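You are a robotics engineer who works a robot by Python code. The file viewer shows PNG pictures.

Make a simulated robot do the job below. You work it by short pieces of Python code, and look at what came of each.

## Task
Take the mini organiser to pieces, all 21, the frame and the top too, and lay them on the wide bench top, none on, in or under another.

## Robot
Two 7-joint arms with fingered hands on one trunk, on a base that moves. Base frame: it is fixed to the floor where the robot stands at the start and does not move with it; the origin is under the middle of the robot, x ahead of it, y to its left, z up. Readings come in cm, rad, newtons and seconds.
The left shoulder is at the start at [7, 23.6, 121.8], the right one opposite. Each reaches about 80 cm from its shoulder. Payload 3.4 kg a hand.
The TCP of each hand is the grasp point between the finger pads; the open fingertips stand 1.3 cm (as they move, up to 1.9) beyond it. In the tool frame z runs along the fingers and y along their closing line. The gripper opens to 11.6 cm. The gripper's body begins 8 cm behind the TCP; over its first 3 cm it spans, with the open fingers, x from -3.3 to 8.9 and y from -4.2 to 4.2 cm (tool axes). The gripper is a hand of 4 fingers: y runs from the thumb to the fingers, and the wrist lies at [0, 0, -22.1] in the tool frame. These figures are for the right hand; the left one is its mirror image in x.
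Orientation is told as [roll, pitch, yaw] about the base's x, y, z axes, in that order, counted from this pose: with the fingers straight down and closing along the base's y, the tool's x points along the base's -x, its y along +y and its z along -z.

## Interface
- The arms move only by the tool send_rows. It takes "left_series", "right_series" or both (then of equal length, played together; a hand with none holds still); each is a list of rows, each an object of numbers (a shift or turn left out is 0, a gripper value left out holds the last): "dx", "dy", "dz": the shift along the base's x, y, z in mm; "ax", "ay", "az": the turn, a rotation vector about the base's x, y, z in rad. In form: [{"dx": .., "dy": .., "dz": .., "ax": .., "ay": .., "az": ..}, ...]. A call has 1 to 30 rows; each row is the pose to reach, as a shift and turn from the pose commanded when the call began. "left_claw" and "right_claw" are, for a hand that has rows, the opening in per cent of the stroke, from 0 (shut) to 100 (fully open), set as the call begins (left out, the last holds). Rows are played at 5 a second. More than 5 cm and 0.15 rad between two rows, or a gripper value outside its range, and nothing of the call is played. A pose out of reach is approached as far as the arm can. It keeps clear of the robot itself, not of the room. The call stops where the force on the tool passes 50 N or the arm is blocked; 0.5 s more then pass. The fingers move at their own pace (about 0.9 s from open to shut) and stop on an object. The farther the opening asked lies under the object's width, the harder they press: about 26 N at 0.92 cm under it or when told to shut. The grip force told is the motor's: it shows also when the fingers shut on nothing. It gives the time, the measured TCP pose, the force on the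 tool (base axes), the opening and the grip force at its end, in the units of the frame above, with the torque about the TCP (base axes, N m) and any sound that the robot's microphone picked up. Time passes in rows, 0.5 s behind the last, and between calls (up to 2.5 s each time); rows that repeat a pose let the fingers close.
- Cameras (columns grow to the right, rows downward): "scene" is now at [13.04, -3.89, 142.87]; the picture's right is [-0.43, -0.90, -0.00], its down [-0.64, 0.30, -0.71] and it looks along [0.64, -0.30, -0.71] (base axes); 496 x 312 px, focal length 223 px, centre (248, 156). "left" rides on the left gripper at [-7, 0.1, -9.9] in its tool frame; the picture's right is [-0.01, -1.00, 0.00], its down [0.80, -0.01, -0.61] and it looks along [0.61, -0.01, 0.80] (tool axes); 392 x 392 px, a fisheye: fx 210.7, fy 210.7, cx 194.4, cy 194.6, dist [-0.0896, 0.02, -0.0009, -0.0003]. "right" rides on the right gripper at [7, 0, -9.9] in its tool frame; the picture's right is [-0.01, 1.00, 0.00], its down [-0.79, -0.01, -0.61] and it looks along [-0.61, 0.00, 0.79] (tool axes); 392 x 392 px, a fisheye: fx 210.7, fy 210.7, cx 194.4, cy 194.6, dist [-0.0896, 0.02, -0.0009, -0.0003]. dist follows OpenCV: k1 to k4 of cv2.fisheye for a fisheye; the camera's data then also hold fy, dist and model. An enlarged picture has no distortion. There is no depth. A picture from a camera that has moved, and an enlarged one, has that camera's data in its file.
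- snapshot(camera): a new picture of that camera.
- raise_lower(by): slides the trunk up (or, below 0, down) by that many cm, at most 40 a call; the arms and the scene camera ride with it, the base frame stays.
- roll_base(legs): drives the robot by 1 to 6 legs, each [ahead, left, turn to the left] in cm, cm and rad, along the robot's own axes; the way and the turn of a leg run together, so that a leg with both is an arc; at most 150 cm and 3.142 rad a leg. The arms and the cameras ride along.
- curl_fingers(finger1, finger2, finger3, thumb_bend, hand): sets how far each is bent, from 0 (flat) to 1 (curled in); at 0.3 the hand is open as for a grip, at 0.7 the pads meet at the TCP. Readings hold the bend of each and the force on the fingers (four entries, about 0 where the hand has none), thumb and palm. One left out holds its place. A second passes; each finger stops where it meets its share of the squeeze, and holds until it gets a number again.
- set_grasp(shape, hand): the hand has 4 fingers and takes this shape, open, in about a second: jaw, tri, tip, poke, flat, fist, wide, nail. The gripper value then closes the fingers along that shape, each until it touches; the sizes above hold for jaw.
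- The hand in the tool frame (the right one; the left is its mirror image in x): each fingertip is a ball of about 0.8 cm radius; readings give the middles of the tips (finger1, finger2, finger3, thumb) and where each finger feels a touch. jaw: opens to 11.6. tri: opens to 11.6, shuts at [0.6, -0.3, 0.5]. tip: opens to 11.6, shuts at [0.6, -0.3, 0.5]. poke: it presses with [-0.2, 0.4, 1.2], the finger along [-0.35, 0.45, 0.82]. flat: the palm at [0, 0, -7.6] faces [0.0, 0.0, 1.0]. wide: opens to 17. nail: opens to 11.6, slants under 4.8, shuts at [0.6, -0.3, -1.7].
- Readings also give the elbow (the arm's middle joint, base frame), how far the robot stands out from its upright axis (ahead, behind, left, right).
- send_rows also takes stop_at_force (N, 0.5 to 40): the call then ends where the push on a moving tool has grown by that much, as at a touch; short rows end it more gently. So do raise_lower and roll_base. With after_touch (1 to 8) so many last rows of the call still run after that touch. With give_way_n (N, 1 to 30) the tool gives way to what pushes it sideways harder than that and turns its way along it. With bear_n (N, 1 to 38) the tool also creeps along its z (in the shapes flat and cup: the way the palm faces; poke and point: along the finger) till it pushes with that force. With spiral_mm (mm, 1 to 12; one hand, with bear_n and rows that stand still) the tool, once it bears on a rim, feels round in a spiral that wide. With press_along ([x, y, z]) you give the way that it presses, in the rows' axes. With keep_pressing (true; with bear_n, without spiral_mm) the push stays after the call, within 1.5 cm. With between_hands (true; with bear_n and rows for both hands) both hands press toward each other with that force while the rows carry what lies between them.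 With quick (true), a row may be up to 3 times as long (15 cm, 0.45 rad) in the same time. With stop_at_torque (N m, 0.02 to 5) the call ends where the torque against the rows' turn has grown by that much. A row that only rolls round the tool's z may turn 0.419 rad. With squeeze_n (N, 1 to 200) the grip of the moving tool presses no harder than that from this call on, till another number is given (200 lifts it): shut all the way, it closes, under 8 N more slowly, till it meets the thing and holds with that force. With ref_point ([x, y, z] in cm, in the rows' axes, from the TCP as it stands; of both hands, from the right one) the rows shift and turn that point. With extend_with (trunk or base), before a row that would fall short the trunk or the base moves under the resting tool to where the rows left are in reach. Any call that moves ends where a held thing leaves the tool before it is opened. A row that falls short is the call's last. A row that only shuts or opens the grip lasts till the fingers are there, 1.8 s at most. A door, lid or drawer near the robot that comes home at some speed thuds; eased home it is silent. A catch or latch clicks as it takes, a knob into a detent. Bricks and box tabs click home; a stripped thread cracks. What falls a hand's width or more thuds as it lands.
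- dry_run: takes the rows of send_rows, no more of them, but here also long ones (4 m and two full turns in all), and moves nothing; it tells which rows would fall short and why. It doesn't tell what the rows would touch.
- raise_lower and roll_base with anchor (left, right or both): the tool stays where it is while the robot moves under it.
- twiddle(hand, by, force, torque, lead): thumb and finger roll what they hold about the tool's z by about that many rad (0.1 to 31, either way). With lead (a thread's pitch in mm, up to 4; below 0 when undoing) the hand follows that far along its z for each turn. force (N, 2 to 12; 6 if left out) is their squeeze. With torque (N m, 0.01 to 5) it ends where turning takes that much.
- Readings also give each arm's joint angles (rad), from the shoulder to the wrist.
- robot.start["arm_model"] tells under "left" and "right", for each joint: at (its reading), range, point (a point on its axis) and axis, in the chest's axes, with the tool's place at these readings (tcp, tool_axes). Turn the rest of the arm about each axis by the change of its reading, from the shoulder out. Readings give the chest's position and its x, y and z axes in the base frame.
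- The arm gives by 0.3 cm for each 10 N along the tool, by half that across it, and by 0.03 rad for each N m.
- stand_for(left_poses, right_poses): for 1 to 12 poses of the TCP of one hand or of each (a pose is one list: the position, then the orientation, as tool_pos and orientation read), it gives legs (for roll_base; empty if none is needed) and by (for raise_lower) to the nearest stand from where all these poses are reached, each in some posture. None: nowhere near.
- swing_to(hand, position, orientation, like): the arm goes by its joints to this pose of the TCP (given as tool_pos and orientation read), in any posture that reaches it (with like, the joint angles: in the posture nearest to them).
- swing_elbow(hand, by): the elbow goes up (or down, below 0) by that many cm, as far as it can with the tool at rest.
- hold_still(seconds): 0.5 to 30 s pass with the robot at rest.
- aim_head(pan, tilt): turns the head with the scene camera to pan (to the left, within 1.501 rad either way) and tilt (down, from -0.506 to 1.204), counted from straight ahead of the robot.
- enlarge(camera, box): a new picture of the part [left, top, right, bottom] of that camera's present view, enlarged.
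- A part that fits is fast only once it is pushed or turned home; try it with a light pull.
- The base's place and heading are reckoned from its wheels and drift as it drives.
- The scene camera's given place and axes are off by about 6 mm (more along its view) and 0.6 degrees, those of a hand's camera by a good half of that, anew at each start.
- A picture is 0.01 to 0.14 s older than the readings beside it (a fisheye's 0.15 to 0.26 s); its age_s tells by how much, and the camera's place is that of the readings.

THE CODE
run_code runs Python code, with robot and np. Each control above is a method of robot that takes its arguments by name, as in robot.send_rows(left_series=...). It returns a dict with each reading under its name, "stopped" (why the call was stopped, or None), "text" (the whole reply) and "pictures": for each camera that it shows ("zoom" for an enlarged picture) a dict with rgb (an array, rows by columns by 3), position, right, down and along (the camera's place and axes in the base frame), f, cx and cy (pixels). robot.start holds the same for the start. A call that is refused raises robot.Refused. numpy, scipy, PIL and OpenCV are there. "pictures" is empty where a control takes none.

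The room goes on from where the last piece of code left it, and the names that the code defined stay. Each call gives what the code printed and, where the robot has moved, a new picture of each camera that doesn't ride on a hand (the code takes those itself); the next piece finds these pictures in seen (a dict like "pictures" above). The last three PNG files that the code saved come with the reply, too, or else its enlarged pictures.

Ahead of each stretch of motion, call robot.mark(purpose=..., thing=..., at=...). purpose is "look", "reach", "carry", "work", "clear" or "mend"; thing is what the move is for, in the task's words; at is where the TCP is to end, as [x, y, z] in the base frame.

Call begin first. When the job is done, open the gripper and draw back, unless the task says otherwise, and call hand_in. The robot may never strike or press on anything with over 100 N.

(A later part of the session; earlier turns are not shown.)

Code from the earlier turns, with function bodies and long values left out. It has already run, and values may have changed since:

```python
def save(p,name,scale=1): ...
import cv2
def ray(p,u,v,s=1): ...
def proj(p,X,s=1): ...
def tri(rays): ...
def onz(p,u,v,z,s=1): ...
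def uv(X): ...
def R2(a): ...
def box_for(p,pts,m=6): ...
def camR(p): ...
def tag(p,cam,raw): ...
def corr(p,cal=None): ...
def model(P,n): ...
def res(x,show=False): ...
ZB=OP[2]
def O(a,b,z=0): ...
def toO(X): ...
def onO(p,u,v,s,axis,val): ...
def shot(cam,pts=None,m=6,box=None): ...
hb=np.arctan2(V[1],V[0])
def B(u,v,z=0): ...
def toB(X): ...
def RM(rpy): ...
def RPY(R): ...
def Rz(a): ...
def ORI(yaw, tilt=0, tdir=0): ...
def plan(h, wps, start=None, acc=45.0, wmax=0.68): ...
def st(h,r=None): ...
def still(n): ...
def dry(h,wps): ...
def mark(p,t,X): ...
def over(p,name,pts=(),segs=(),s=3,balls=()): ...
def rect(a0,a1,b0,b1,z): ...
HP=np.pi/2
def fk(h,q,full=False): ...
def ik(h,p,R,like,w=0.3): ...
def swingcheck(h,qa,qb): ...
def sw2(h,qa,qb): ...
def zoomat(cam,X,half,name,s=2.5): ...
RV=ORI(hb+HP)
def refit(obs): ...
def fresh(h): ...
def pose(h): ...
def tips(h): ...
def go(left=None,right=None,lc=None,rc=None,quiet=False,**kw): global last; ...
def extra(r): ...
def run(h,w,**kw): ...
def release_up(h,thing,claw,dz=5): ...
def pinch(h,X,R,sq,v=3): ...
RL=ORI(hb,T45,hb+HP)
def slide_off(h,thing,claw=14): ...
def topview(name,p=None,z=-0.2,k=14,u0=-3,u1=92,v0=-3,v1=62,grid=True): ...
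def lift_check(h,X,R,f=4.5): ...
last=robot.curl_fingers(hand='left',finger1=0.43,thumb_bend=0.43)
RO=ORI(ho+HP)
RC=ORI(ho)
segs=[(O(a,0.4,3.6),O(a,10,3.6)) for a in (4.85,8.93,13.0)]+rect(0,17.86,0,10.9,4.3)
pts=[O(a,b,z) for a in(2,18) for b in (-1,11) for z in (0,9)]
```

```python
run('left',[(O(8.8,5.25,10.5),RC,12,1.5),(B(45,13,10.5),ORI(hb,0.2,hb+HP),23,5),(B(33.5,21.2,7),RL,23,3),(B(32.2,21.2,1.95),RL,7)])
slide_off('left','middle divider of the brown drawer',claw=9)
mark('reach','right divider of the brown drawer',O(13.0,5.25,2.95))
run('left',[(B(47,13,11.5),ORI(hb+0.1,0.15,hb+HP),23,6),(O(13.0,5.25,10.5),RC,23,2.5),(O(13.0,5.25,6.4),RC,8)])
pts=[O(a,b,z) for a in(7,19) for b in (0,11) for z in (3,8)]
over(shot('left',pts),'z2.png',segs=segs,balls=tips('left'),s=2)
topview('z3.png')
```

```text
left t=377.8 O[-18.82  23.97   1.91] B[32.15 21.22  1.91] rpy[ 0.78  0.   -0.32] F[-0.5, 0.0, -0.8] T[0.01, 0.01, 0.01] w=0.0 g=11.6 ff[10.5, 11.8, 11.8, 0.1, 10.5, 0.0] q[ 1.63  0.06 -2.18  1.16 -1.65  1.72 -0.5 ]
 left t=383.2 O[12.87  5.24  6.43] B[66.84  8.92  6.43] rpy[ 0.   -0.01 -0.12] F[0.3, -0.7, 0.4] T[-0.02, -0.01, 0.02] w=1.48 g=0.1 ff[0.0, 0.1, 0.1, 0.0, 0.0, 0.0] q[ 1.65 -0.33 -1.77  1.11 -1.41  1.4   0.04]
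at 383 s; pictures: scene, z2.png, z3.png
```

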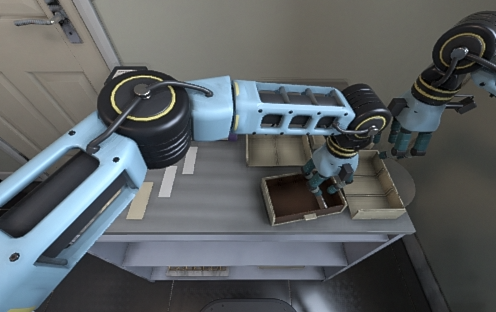

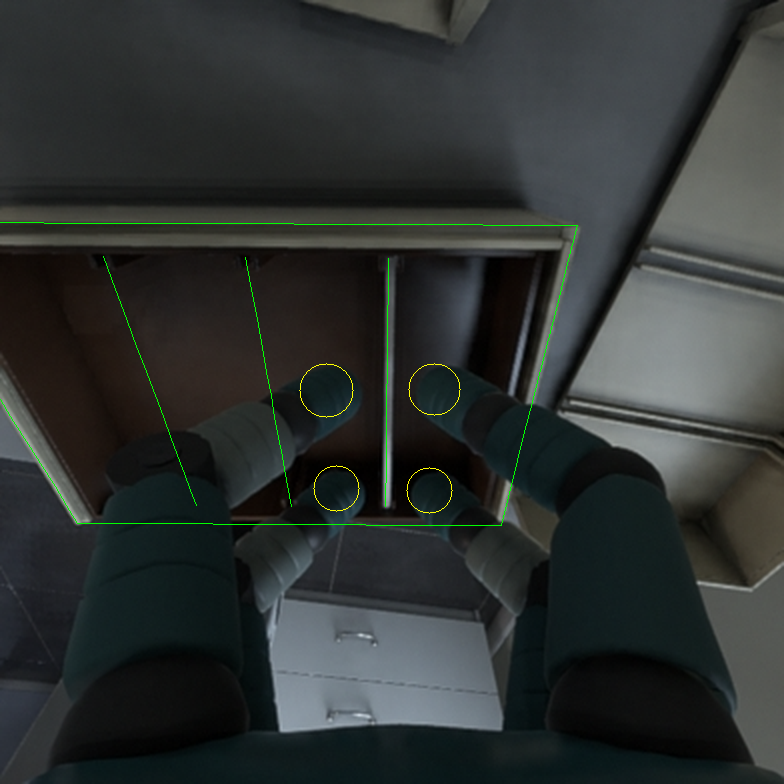

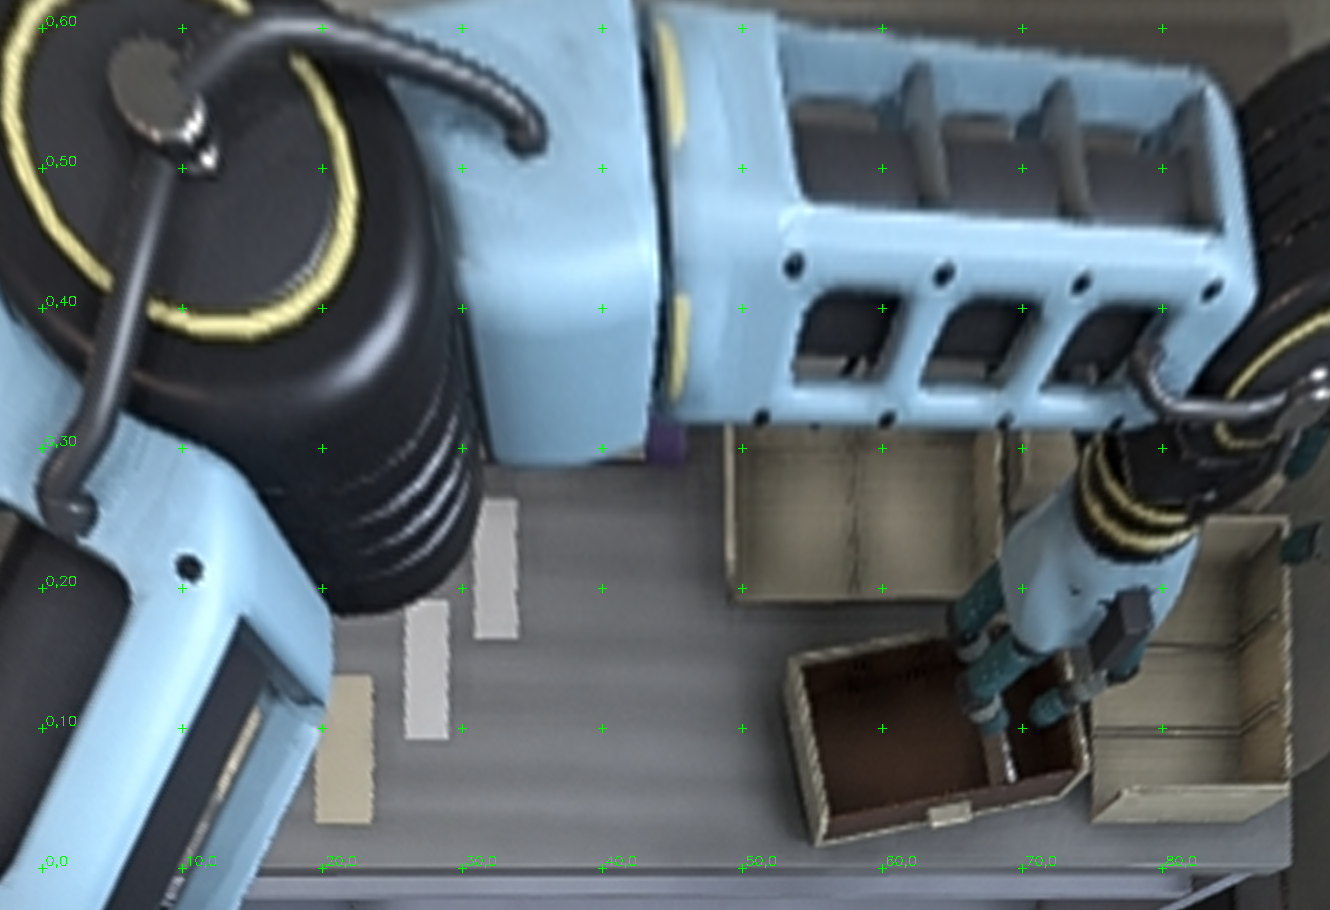

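```python
pts=[B(u,v,0) for u in(18,42) for v in (2,28)]
save(shot('scene',pts),'z1.png',2.5); save(shot('right',pts),'z2.png',2.5); save(shot('left'),'z3.png',2)
print(last['time'],toB(np.array(last['left_elbow'])))
```

```text
383.2 [37.44  1.   33.08]
at 383 s; pictures: z1.png, z2.png, z3.png
```

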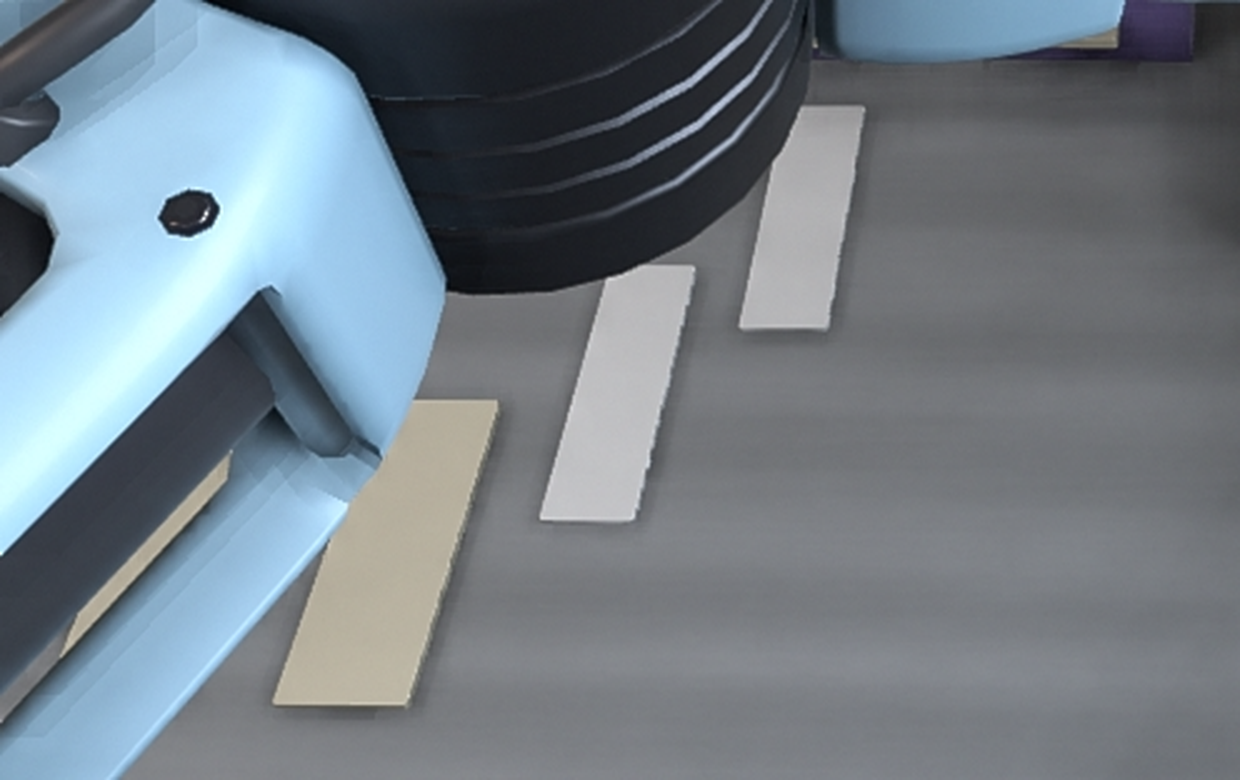

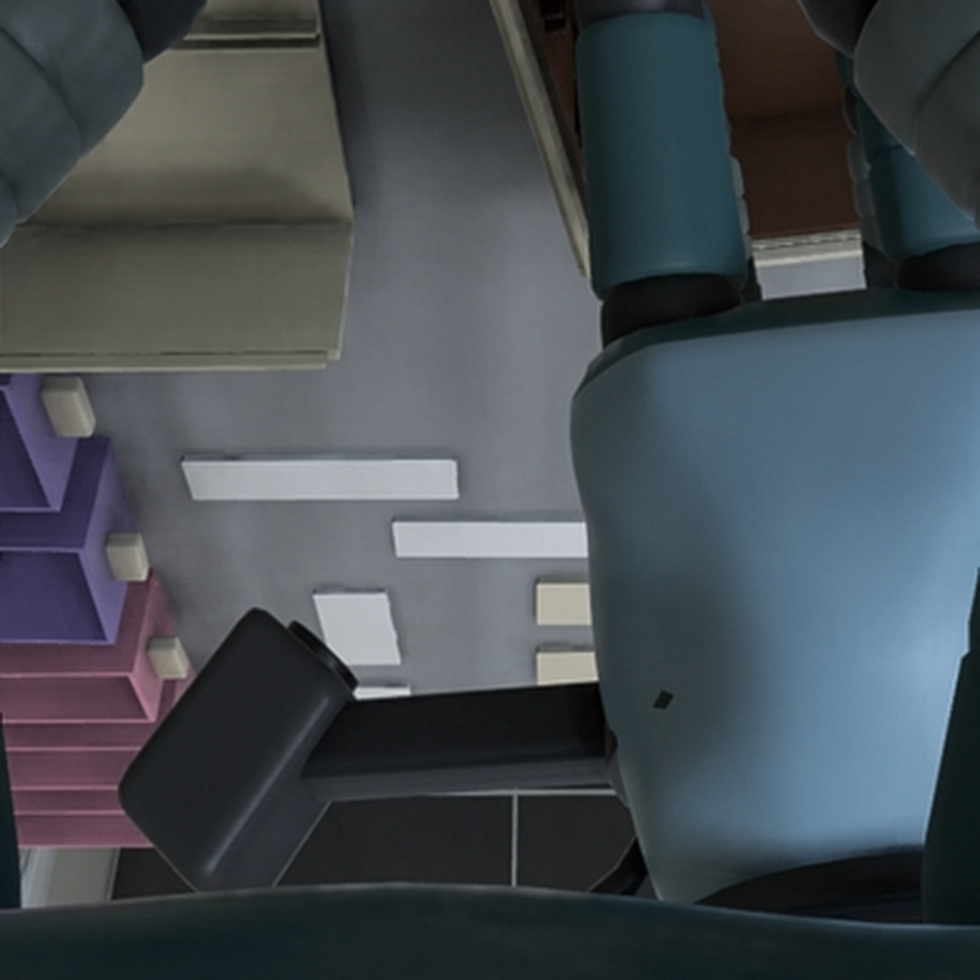

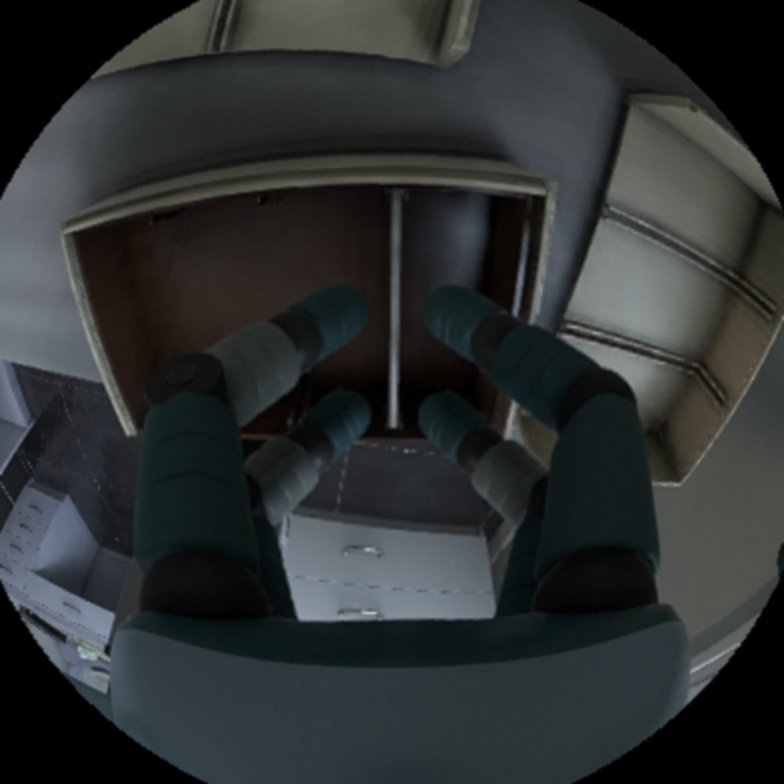

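```python
def plate_pos():
    p=shot('scene',[B(u,v,0) for u in(18,42) for v in (2,28)]); im=np.asarray(p['rgb']).astype(int)
    m=((im.min(2)>150)&(np.ptp(im,axis=2)<14)).astype(np.uint8); n,lab,stt,cen=cv2.connectedComponentsWithStats(m)
    for i in range(1,n):
        if stt[i,4]>800:
            ys,xs=np.where(lab==i); P=np.array([toB(onz(corr(p),x,y,ZB-0.1)) for x,y in zip(xs[::7],ys[::7])]); print('  u',P[:,0].min().round(2),P[:,0].max().round(2),'v',P[:,1].min().round(2),P[:,1].max().round(2))
    return p
plate_pos()
last=robot.hold_still(seconds=1.0); print(last['time']); extra(last)
save(plate_pos(),'z1.png',2)
```

```text
u 31.06 34.05 v 16.45 26.06
  u 26.08 29.13 v 9.14 18.93
384.2
  >> ['left_mean force: [-0.18, -0.23, 0.03]', 'right_mean force: [0.01, 0.12, -0.23]']
  u 31.03 34.06 v 16.45 26.06
  u 26.11 29.15 v 9.14 18.93
at 384 s; pictures: scene, z1.png
```

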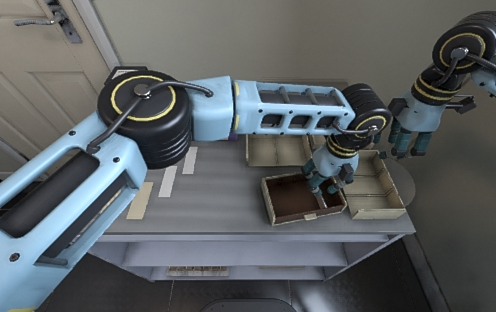

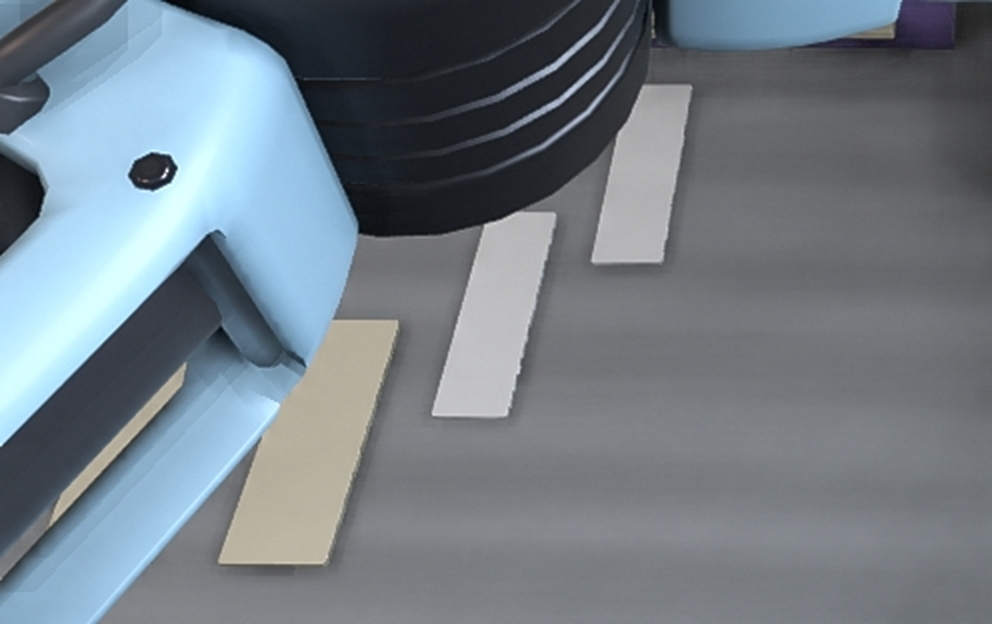

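```python
pinch('left',O(13.02,5.25,2.95),RC,12)
mark('carry','right divider of the brown drawer',B(37.8,21.2,1.95))
go(left=[(O(13.02,5.25,6.6),RC,2.5)],stop_at_force=4.5)
ff=last['left_finger forces']; assert not last['stopped'] and min(ff[0],ff[1],ff[2],ff[4])>5
run('left',[(O(13.02,5.25,10.5),RC,12,1.5),(B(48,13,11.5),ORI(hb,0.2,hb+HP),23,5),(B(38.6,21.2,8),RL,23,3),(B(37.8,21.2,1.95),RL,7)])
save(shot('left'),'z1.png',2); topview('z2.png')
```

```text
left t=386.1 O[12.98  5.28  2.81] B[66.93  8.97  2.81] rpy[ 0.   -0.   -0.12] F[0.3, 0.0, 0.0] T[-0.02, -0.01, -0.03] w=1.48 g=0.0 ff[0.0, 0.1, 0.0, 0.0, 0.0, 0.0] q[ 1.58 -0.35 -1.83  1.08 -1.44  1.35  0.04]
  >> ['left_mean force: [-0.17, 0.02, 0.18]', 'right_mean force: [-0.05, -0.03, -0.12]']
 left t=387.4 O[12.97  5.27  2.78] B[66.93  8.96  2.78] rpy[ 0.   -0.   -0.12] F[-0.2, 0.3, 0.4] T[-0.03, 0.02, -0.07] w=0.0 g=12.0 ff[6.0, 7.3, 5.6, 0.1, 8.0, 0.0] q[ 1.58 -0.35 -1.83  1.08 -1.45  1.35  0.04]
[[-1.89, 0.84, 0.46], [1.82, 0.62, 0.41], [1.98, -0.76, 0.43], [-1.89, -0.63, 0.41]] [[-1.85, 0.2, 0.56], [1.74, 0.1, 0.51], [1.99, -0.22, 0.42], [-1.97, -0.06, 0.46]]
 left t=389.6 O[13.08  5.16  6.61] B[67.06  8.88  6.61] rpy[ 0.   -0.   -0.12] F[0.2, -0.2, 0.5] T[0.03, 0.02, 0.01] w=0.0 g=12.3 ff[11.8, 11.2, 10.7, 0.0, 12.4, 0.0] q[ 1.65 -0.33 -1.77  1.11 -1.41  1.41  0.04]
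 left t=393.5 O[-13.24  22.7    1.89] B[37.86 21.05  1.89] rpy[ 0.78  0.   -0.33] F[0.0, -0.2, -0.7] T[-0.02, 0.01, -0.02] w=0.0 g=12.1 ff[11.5, 11.4, 10.8, 0.1, 11.8, 0.0] q[ 1.57 -0.13 -2.17  0.94 -1.61  1.76 -0.54]
at 394 s; pictures: scene, z1.png, z2.png
```

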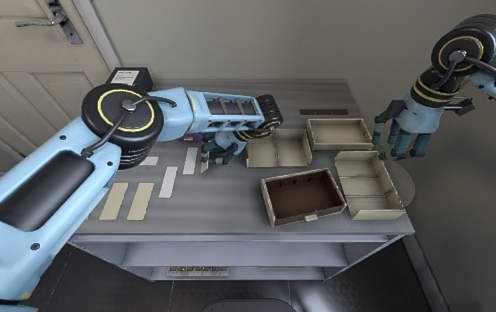

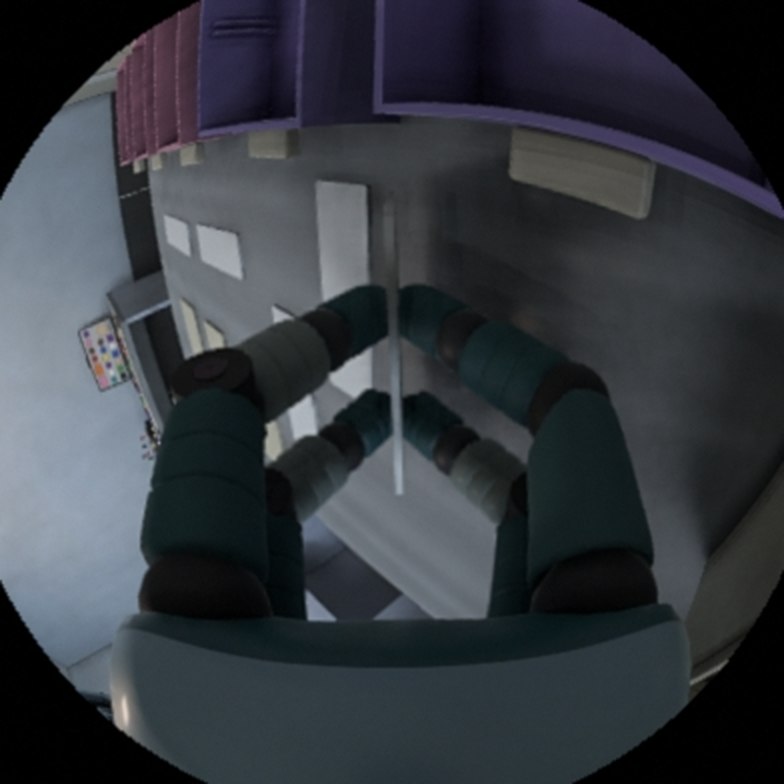

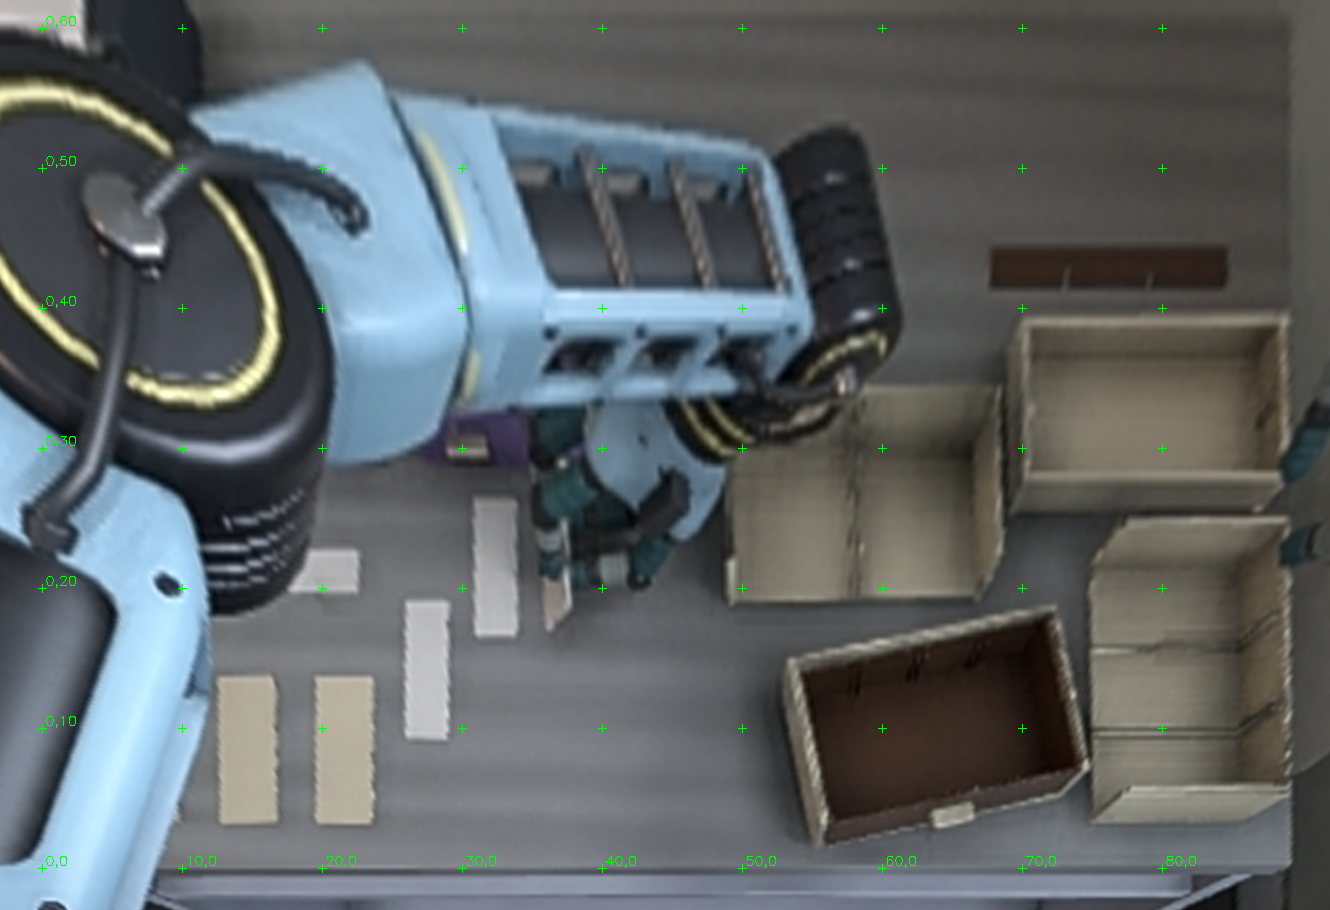

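```python
slide_off('left','right divider of the brown drawer',claw=9)
mark('reach','brown drawer',O(8.3,-0.45,2.8))
run('left',[(B(50,12,12),ORI(hb+0.7,0.15,hb+HP),23,6),(O(8.3,-0.45,10.5),RO,23,2.5),(O(8.3,-0.45,6.4),RO,8)],lc=20)
segs=rect(0.6,17.2,0,10.3,4.0)+rect(7.54,10.23,-1.35,0,2.8)+[(O(a,0.25,3.2),O(a,0.7,3.2)) for a in (4.3,5.2,8.43,9.33,12.55,13.45)]
pts=[O(a,b,z) for a in(3,14) for b in (-3,3) for z in (2,7)]
over(shot('left',pts),'z1.png',segs=segs,balls=tips('left'),s=2.5)
over(shot('scene',pts),'z2.png',segs=segs,balls=tips('left'),s=2)
topview('z3.png')
```

```text
left t=399.9 O[ 8.25 -0.48  6.4 ] B[63.39  2.42  6.4 ] rpy[ 0.   -0.01  1.45] F[0.0, -0.5, 0.0] T[0.03, 0.03, -0.01] w=3.34 g=0.0 ff[0.1, 0.0, 0.1, 0.0, 0.0, 0.0] q[ 1.77 -0.19 -1.83  1.54 -1.36  1.29  1.87]
at 400 s; pictures: scene, z1.png, z2.png, z3.png
```

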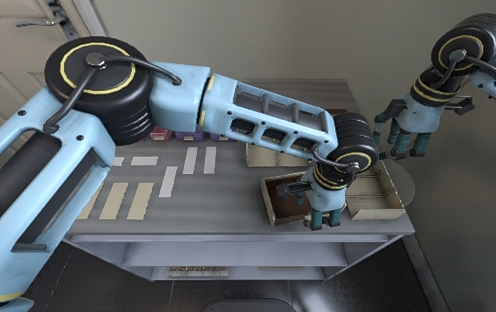

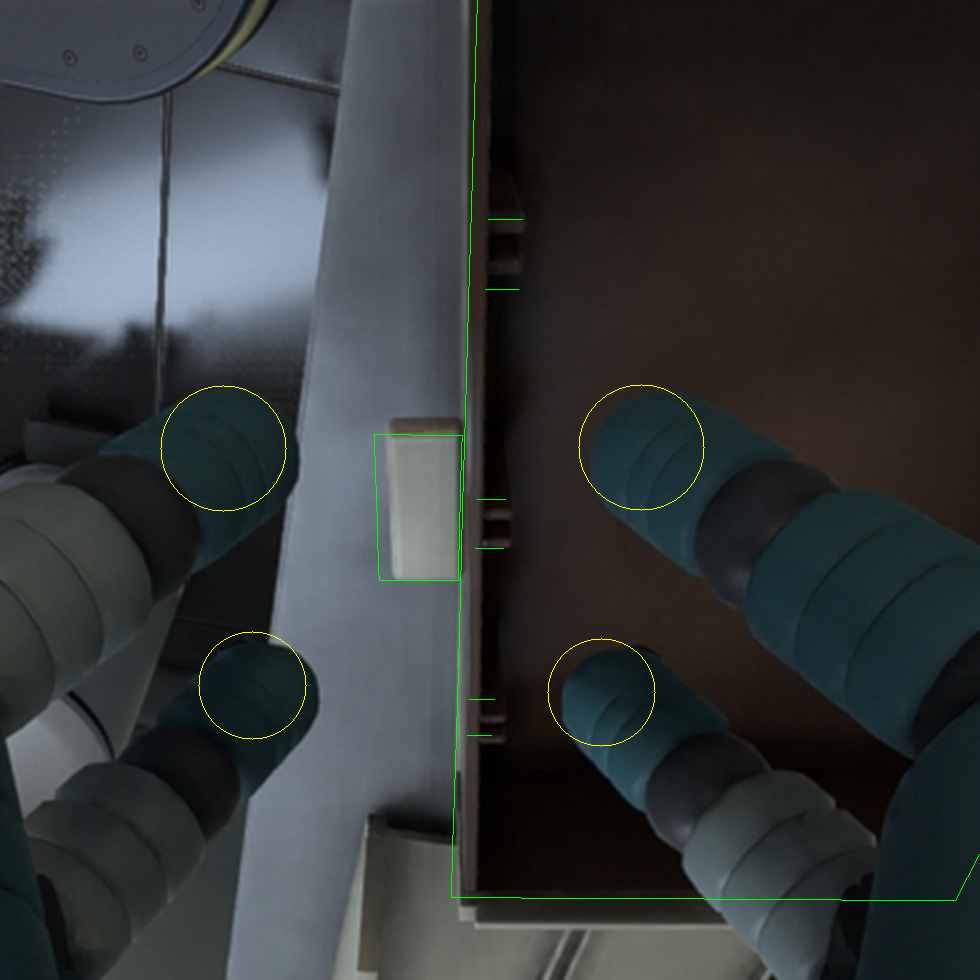

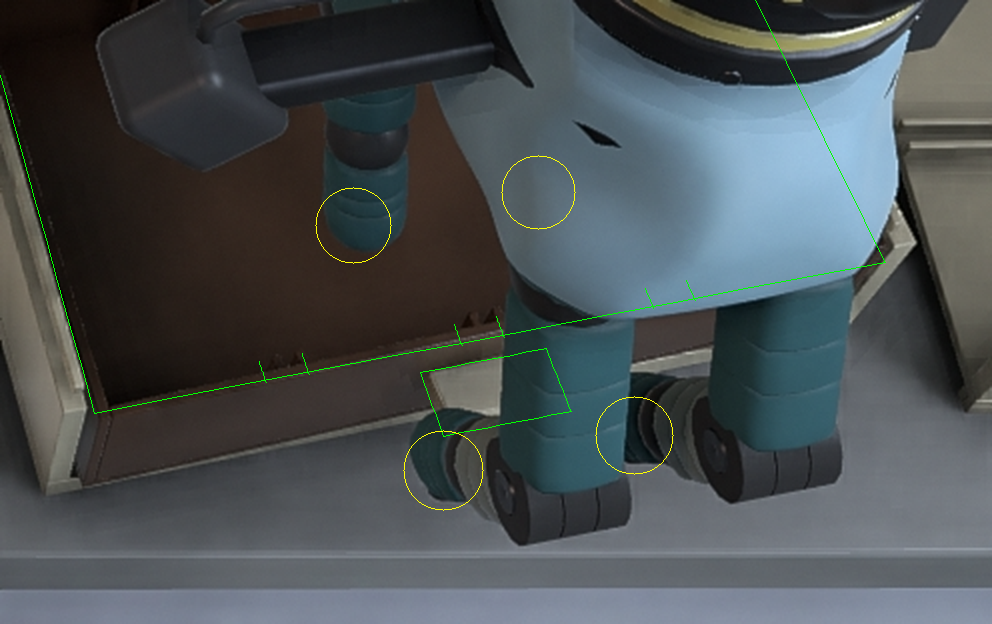

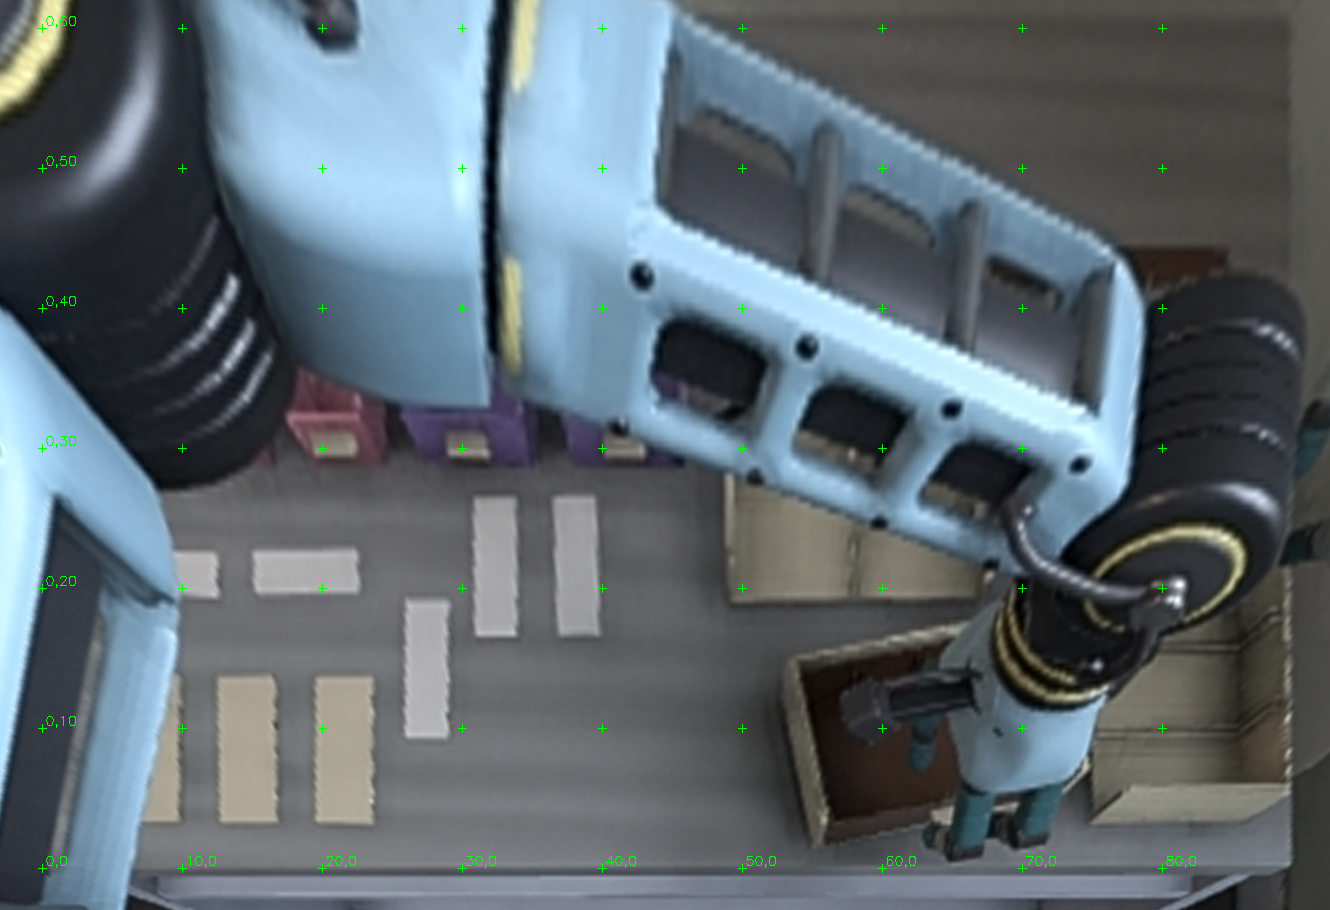

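```python
print(toO(pose('left')[0]), toB(pose('left')[0]))
p=robot.snapshot(camera='left')['pictures']['left']; save(p,'a.png',2)
p=robot.snapshot(camera='scene')['pictures']['scene']; save(p,'b.png',2)
```

```text
[ 8.3  -0.45  6.4 ] [63.44  2.46  6.4 ]
at 400 s; pictures: a.png, b.png
```

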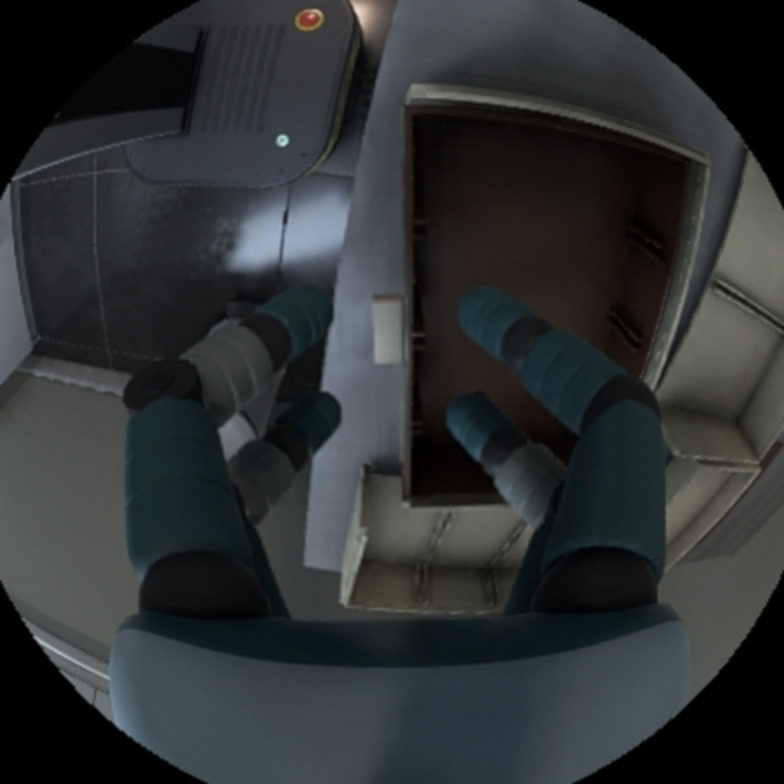

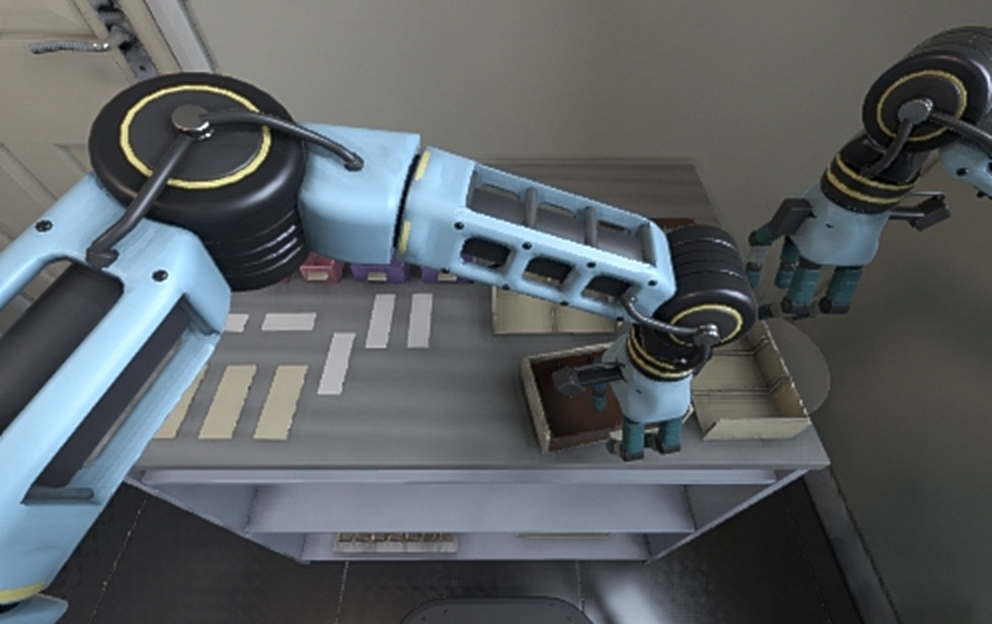

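```python
mark('reach','brown drawer',O(8.3,-0.65,2.8))
pinch('left',O(8.3,-0.65,2.8),RO,18)
print(last['text'])
p=shot('left'); save(p,'a.png',2)
```

```text
left t=401.9 O[ 8.22 -0.66  2.73] B[63.4   2.24  2.73] rpy[ 0.   -0.01  1.45] F[-0.4, 0.0, -0.9] T[-0.04, -0.02, 0.0] w=3.34 g=0.2 ff[0.0, 0.0, 0.0, 0.0, 0.0, 0.1] q[ 1.71 -0.22 -1.9   1.52 -1.41  1.23  1.87]
  >> ['left_mean force: [0.31, -0.19, 0.22]', 'right_mean force: [0.02, 0.05, 0.15]']
 left t=403.6 O[ 8.23 -0.68  2.7 ] B[63.42  2.22  2.7 ] rpy[ 0.   -0.01  1.45] F[-0.1, -0.6, 0.9] T[-0.02, 0.04, -0.09] w=0.78 g=18.1 ff[4.8, 10.4, 8.1, 0.1, 7.2, 0.0] q[ 1.71 -0.22 -1.9   1.52 -1.41  1.23  1.87]
[[-1.83, 0.29, 0.22], [1.95, 1.18, 0.45], [1.88, -1.33, 0.47], [-1.88, -1.07, 0.39]] [[-1.93, -0.29, 0.18], [1.79, 0.69, 0.46], [1.92, -0.67, 0.38], [-1.94, -0.6, 0.4]]
time: 403.6
left_tool_pos: [48.28, -55.13, 82.45]
left_orientation: [0.003, -0.005, 1.445]
left_force: [-0.1, -0.6, 0.9]
left_mean force: [0.31, -0.19, 0.22]
left_torque: [-0.02, 0.04, -0.09]
left_gripper_width: 0.78
left_grasp_force: 18.1
left_shape: wide
left_bend: [0.73, 0.67, 0.67, 0.67]
left_finger forces: [4.8, 10.4, 8.1, 0.1, 7.2, 0.0]
left_fingertips: [[-1.83, 0.29, 0.22], [1.95, 1.18, 0.45], [1.88, -1.33, 0.47], [-1.88, -1.07, 0.39]]
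left_touch: [[-1.93, -0.29, 0.18], [1.79, 0.69, 0.46], [1.92, -0.67, 0.38], [-1.94, -0.6, 0.4]]
left_joint angles: [1.707, -0.218, -1.899, 1.517, -1.408, 1.225, 1.874]
left_elbow: [57.61, -27.81, 114.45]
right_tool_pos: [53.59, -74.44, 94.73]
right_orientation: [0.002, -0.004, 1.258]
right_force: [0.1, -0.6, 0.2]
right_mean force: [0.02, 0.05, 0.15]
right_torque: [-0.01, 0.01, -0.01]
right_gripper_width: 2.86
right_grasp_force: 0.0
right_shape: wide
right_bend: [0.61, 0.61, 0.61, 0.6]
right_finger forces: [0.0, 0.0, 0.0, 0.0, 0.1, 0.0]
right_fingertips: [[1.9, 2.14, 0.33], [-1.91, 2.21, 0.48], [-1.9, -2.21, 0.52], [1.73, -2.2, 0.41]]
right_joint angles: [1.449, 1.204, -1.272, 1.943, -1.545, 1.758, 0.731]
right_elbow: [25.01, -83.51, 111.27]
left joints allow a turn about the tool's z of: [4.887, -1.222]
trunk travel left (down, up): [-62.5, 31.5]
robot x, y, heading: [21.42, -31.64, -0.314]
stands out: [49.6, 26.3, 29.7, 55.3]
chest position: [21.6, -31.94, 111.9]
chest axes: [[0.9511, -0.3089, -0.0027], [0.3089, 0.9511, 0.0019], [0.002, -0.0026, 1.0]]
head pan, tilt: [-0.002, 0.92]
at 404 s; pictures: scene, a.png
```

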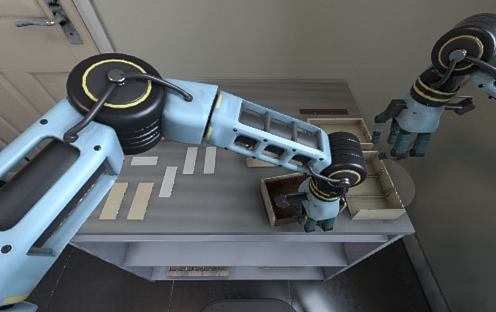

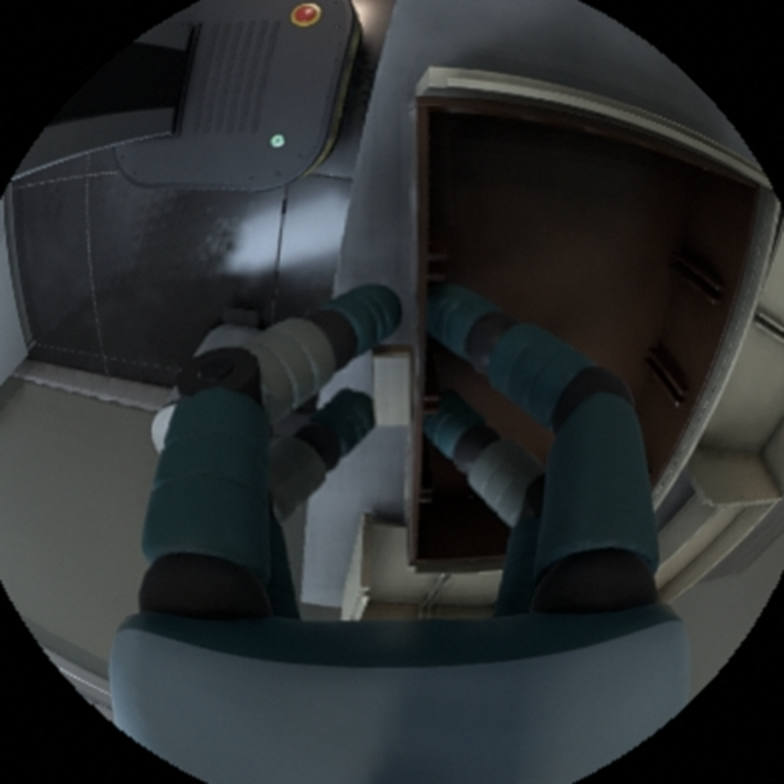

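```python
mark('carry','brown drawer',B(39.3,3.3,1.9))
go(left=[(O(8.3,-1.1,5.1),RO,3)],stop_at_force=5)
print(last['left_fingertips'],last['stopped'],[l for l in last['text'].split('\n') if 'sound' in l or 'hear' in l])
p=shot('left'); save(p,'a.png',2)
p=shot('scene',box=[240,140,400,250]); save(p,'b.png',1)
```

```text
left t=405.1 O[ 8.3  -1.31  5.05] B[63.6   1.62  5.05] rpy[ 0.01 -0.    1.45] F[-0.9, -0.8, -1.4] T[-0.04, 0.03, -0.06] w=0.75 g=18.1 ff[12.7, 18.4, 15.8, 0.0, 15.1, 0.0] q[ 1.75 -0.21 -1.85  1.54 -1.38  1.26  1.89]
[[-1.94, 0.17, 0.16], [1.91, 1.18, 0.44], [1.88, -1.19, 0.33], [-1.87, -0.96, 0.34]] None []
at 405 s; pictures: scene, a.png, b.png
```

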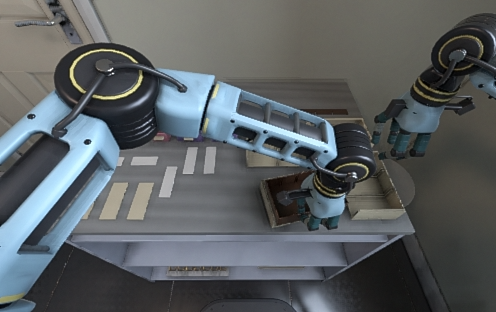

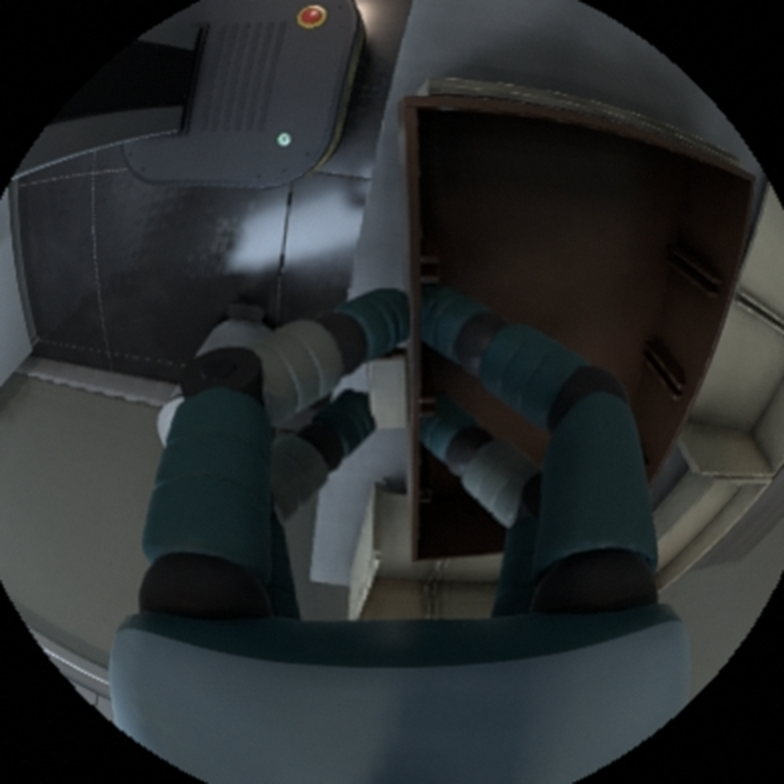

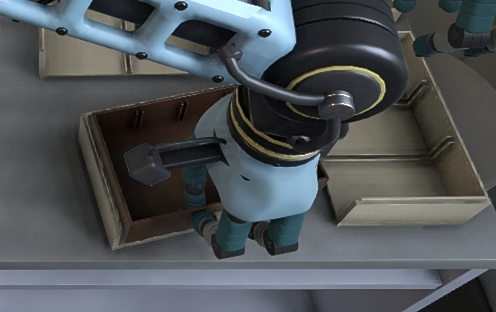

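```python
mark('carry','brown drawer',B(40.0,3.2,1.9))
run('left',[(O(8.3,-1.3,10),RO,8,2),(B(42.5,3.2,9),RV,15,2.5),(B(40.0,3.2,4.0),RV,8)],stop_at_force=None) if False else None
w=[(O(8.3,-1.3,10),RO,8,2),(B(41.0,3.2,9.5),RV,15,2.5),(B(40.0,3.2,4.2),RV,8)]
run('left',w)
print(last['left_fingertips'],last['stopped'])
p=shot('left'); save(p,'a.png',2)
topview('b.png')
```

```text
left t=408.6 O[-14.55   4.74   4.26] B[40.02  3.16  4.26] rpy[-0.   -0.01  1.25] F[0.0, 0.6, -1.4] T[0.0, 0.08, 0.03] w=0.75 g=18.1 ff[12.3, 19.3, 17.5, 0.0, 14.3, 0.0] q[ 1.81  0.64 -2.01  2.24 -1.6   1.23  1.55]
[[-1.94, 0.17, 0.16], [1.91, 1.18, 0.44], [1.91, -1.34, 0.39], [-1.81, -0.98, 0.26]] None
at 409 s; pictures: scene, a.png, b.png
```

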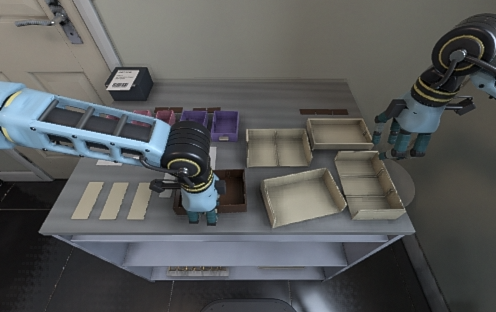

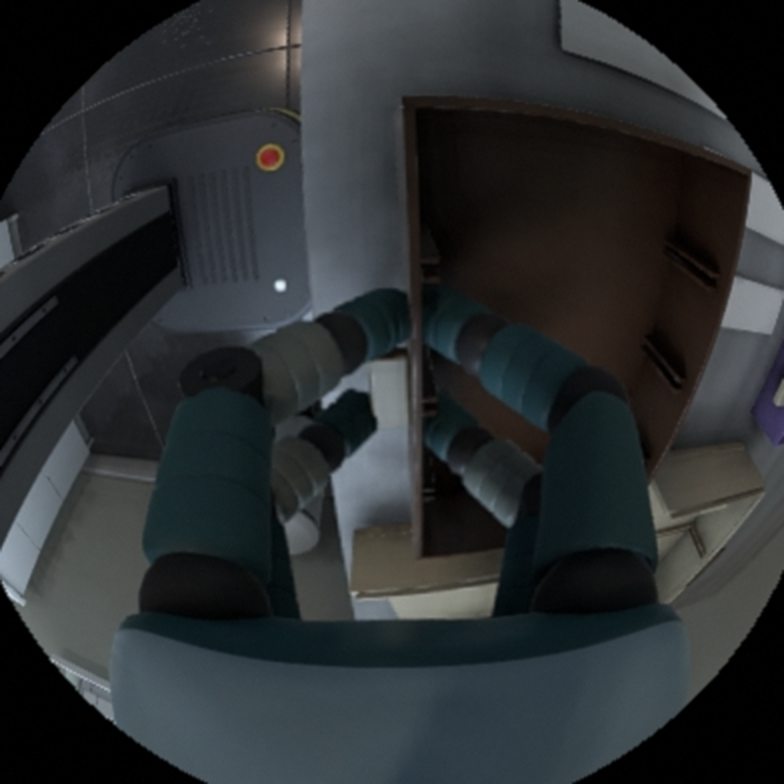

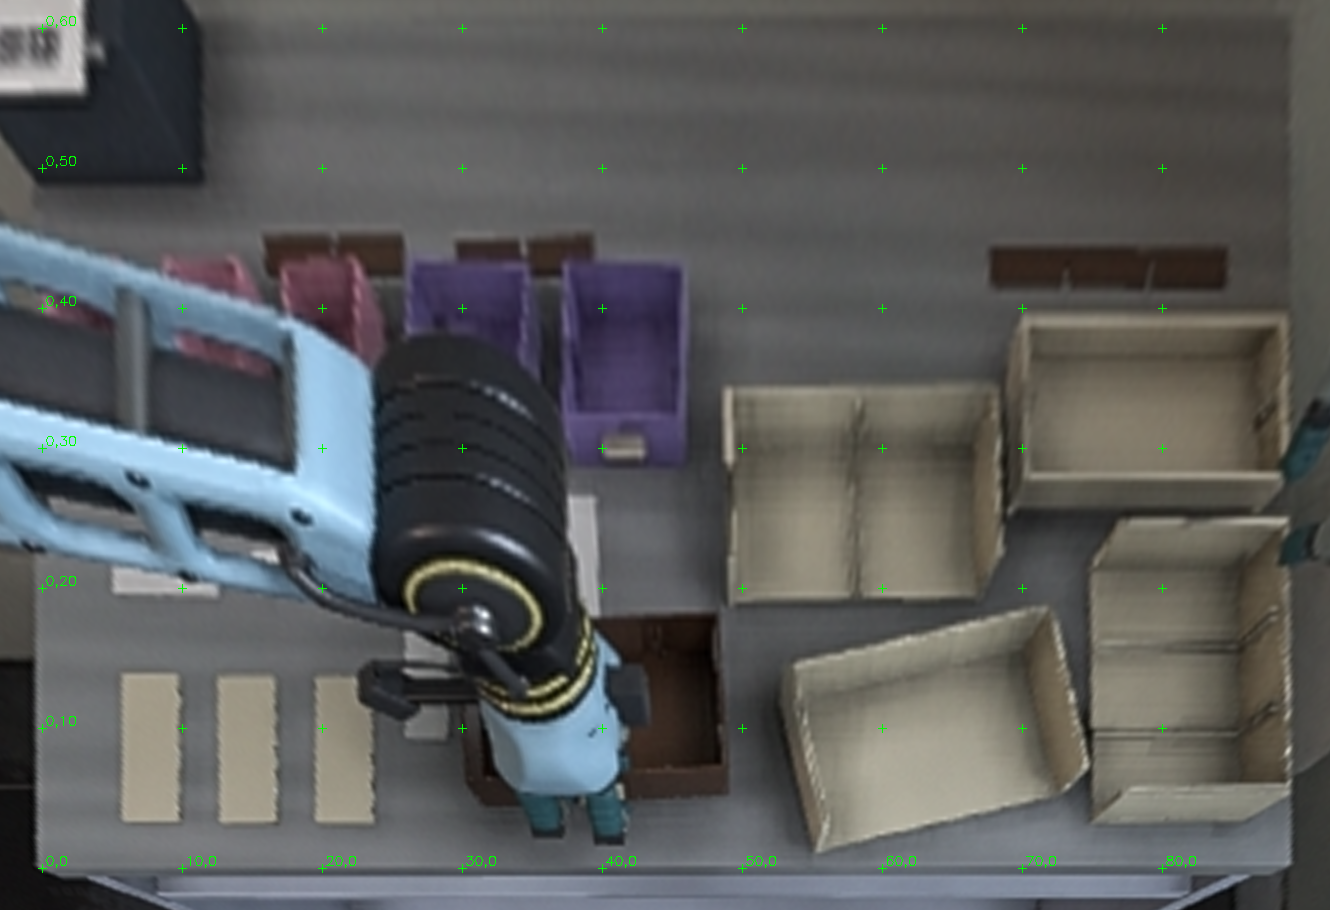

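```python
go(left=[(B(40.0,3.2,1.2),RV,2.0)],stop_at_force=2.5)
print(last['left_fingertips'],last['stopped'])
p=shot('left'); save(p,'a.png',2)
```

```text
>> ['stopped in row 8 (left hand): the force on the tool changed by as much as was asked; the commanded pose now li']
 left t=410.7 O[-14.67   4.71   1.82] B[39.91  3.12  1.82] rpy[-0.   -0.    1.25] F[0.7, -0.1, -0.8] T[-0.11, 0.0, -0.03] w=0.81 g=17.8 ff[12.4, 20.7, 18.7, 0.0, 14.4, 0.0] q[ 1.78  0.63 -2.06  2.22 -1.66  1.19  1.57]
[[-1.94, 0.17, 0.16], [1.91, 1.18, 0.44], [1.9, -1.24, 0.39], [-1.81, -0.98, 0.26]] stopped in row 8 (left hand): the force on the tool changed by as much as was asked; the commanded pose now lies on the row's line, as far along as the tool got
at 411 s; pictures: scene, a.png
```

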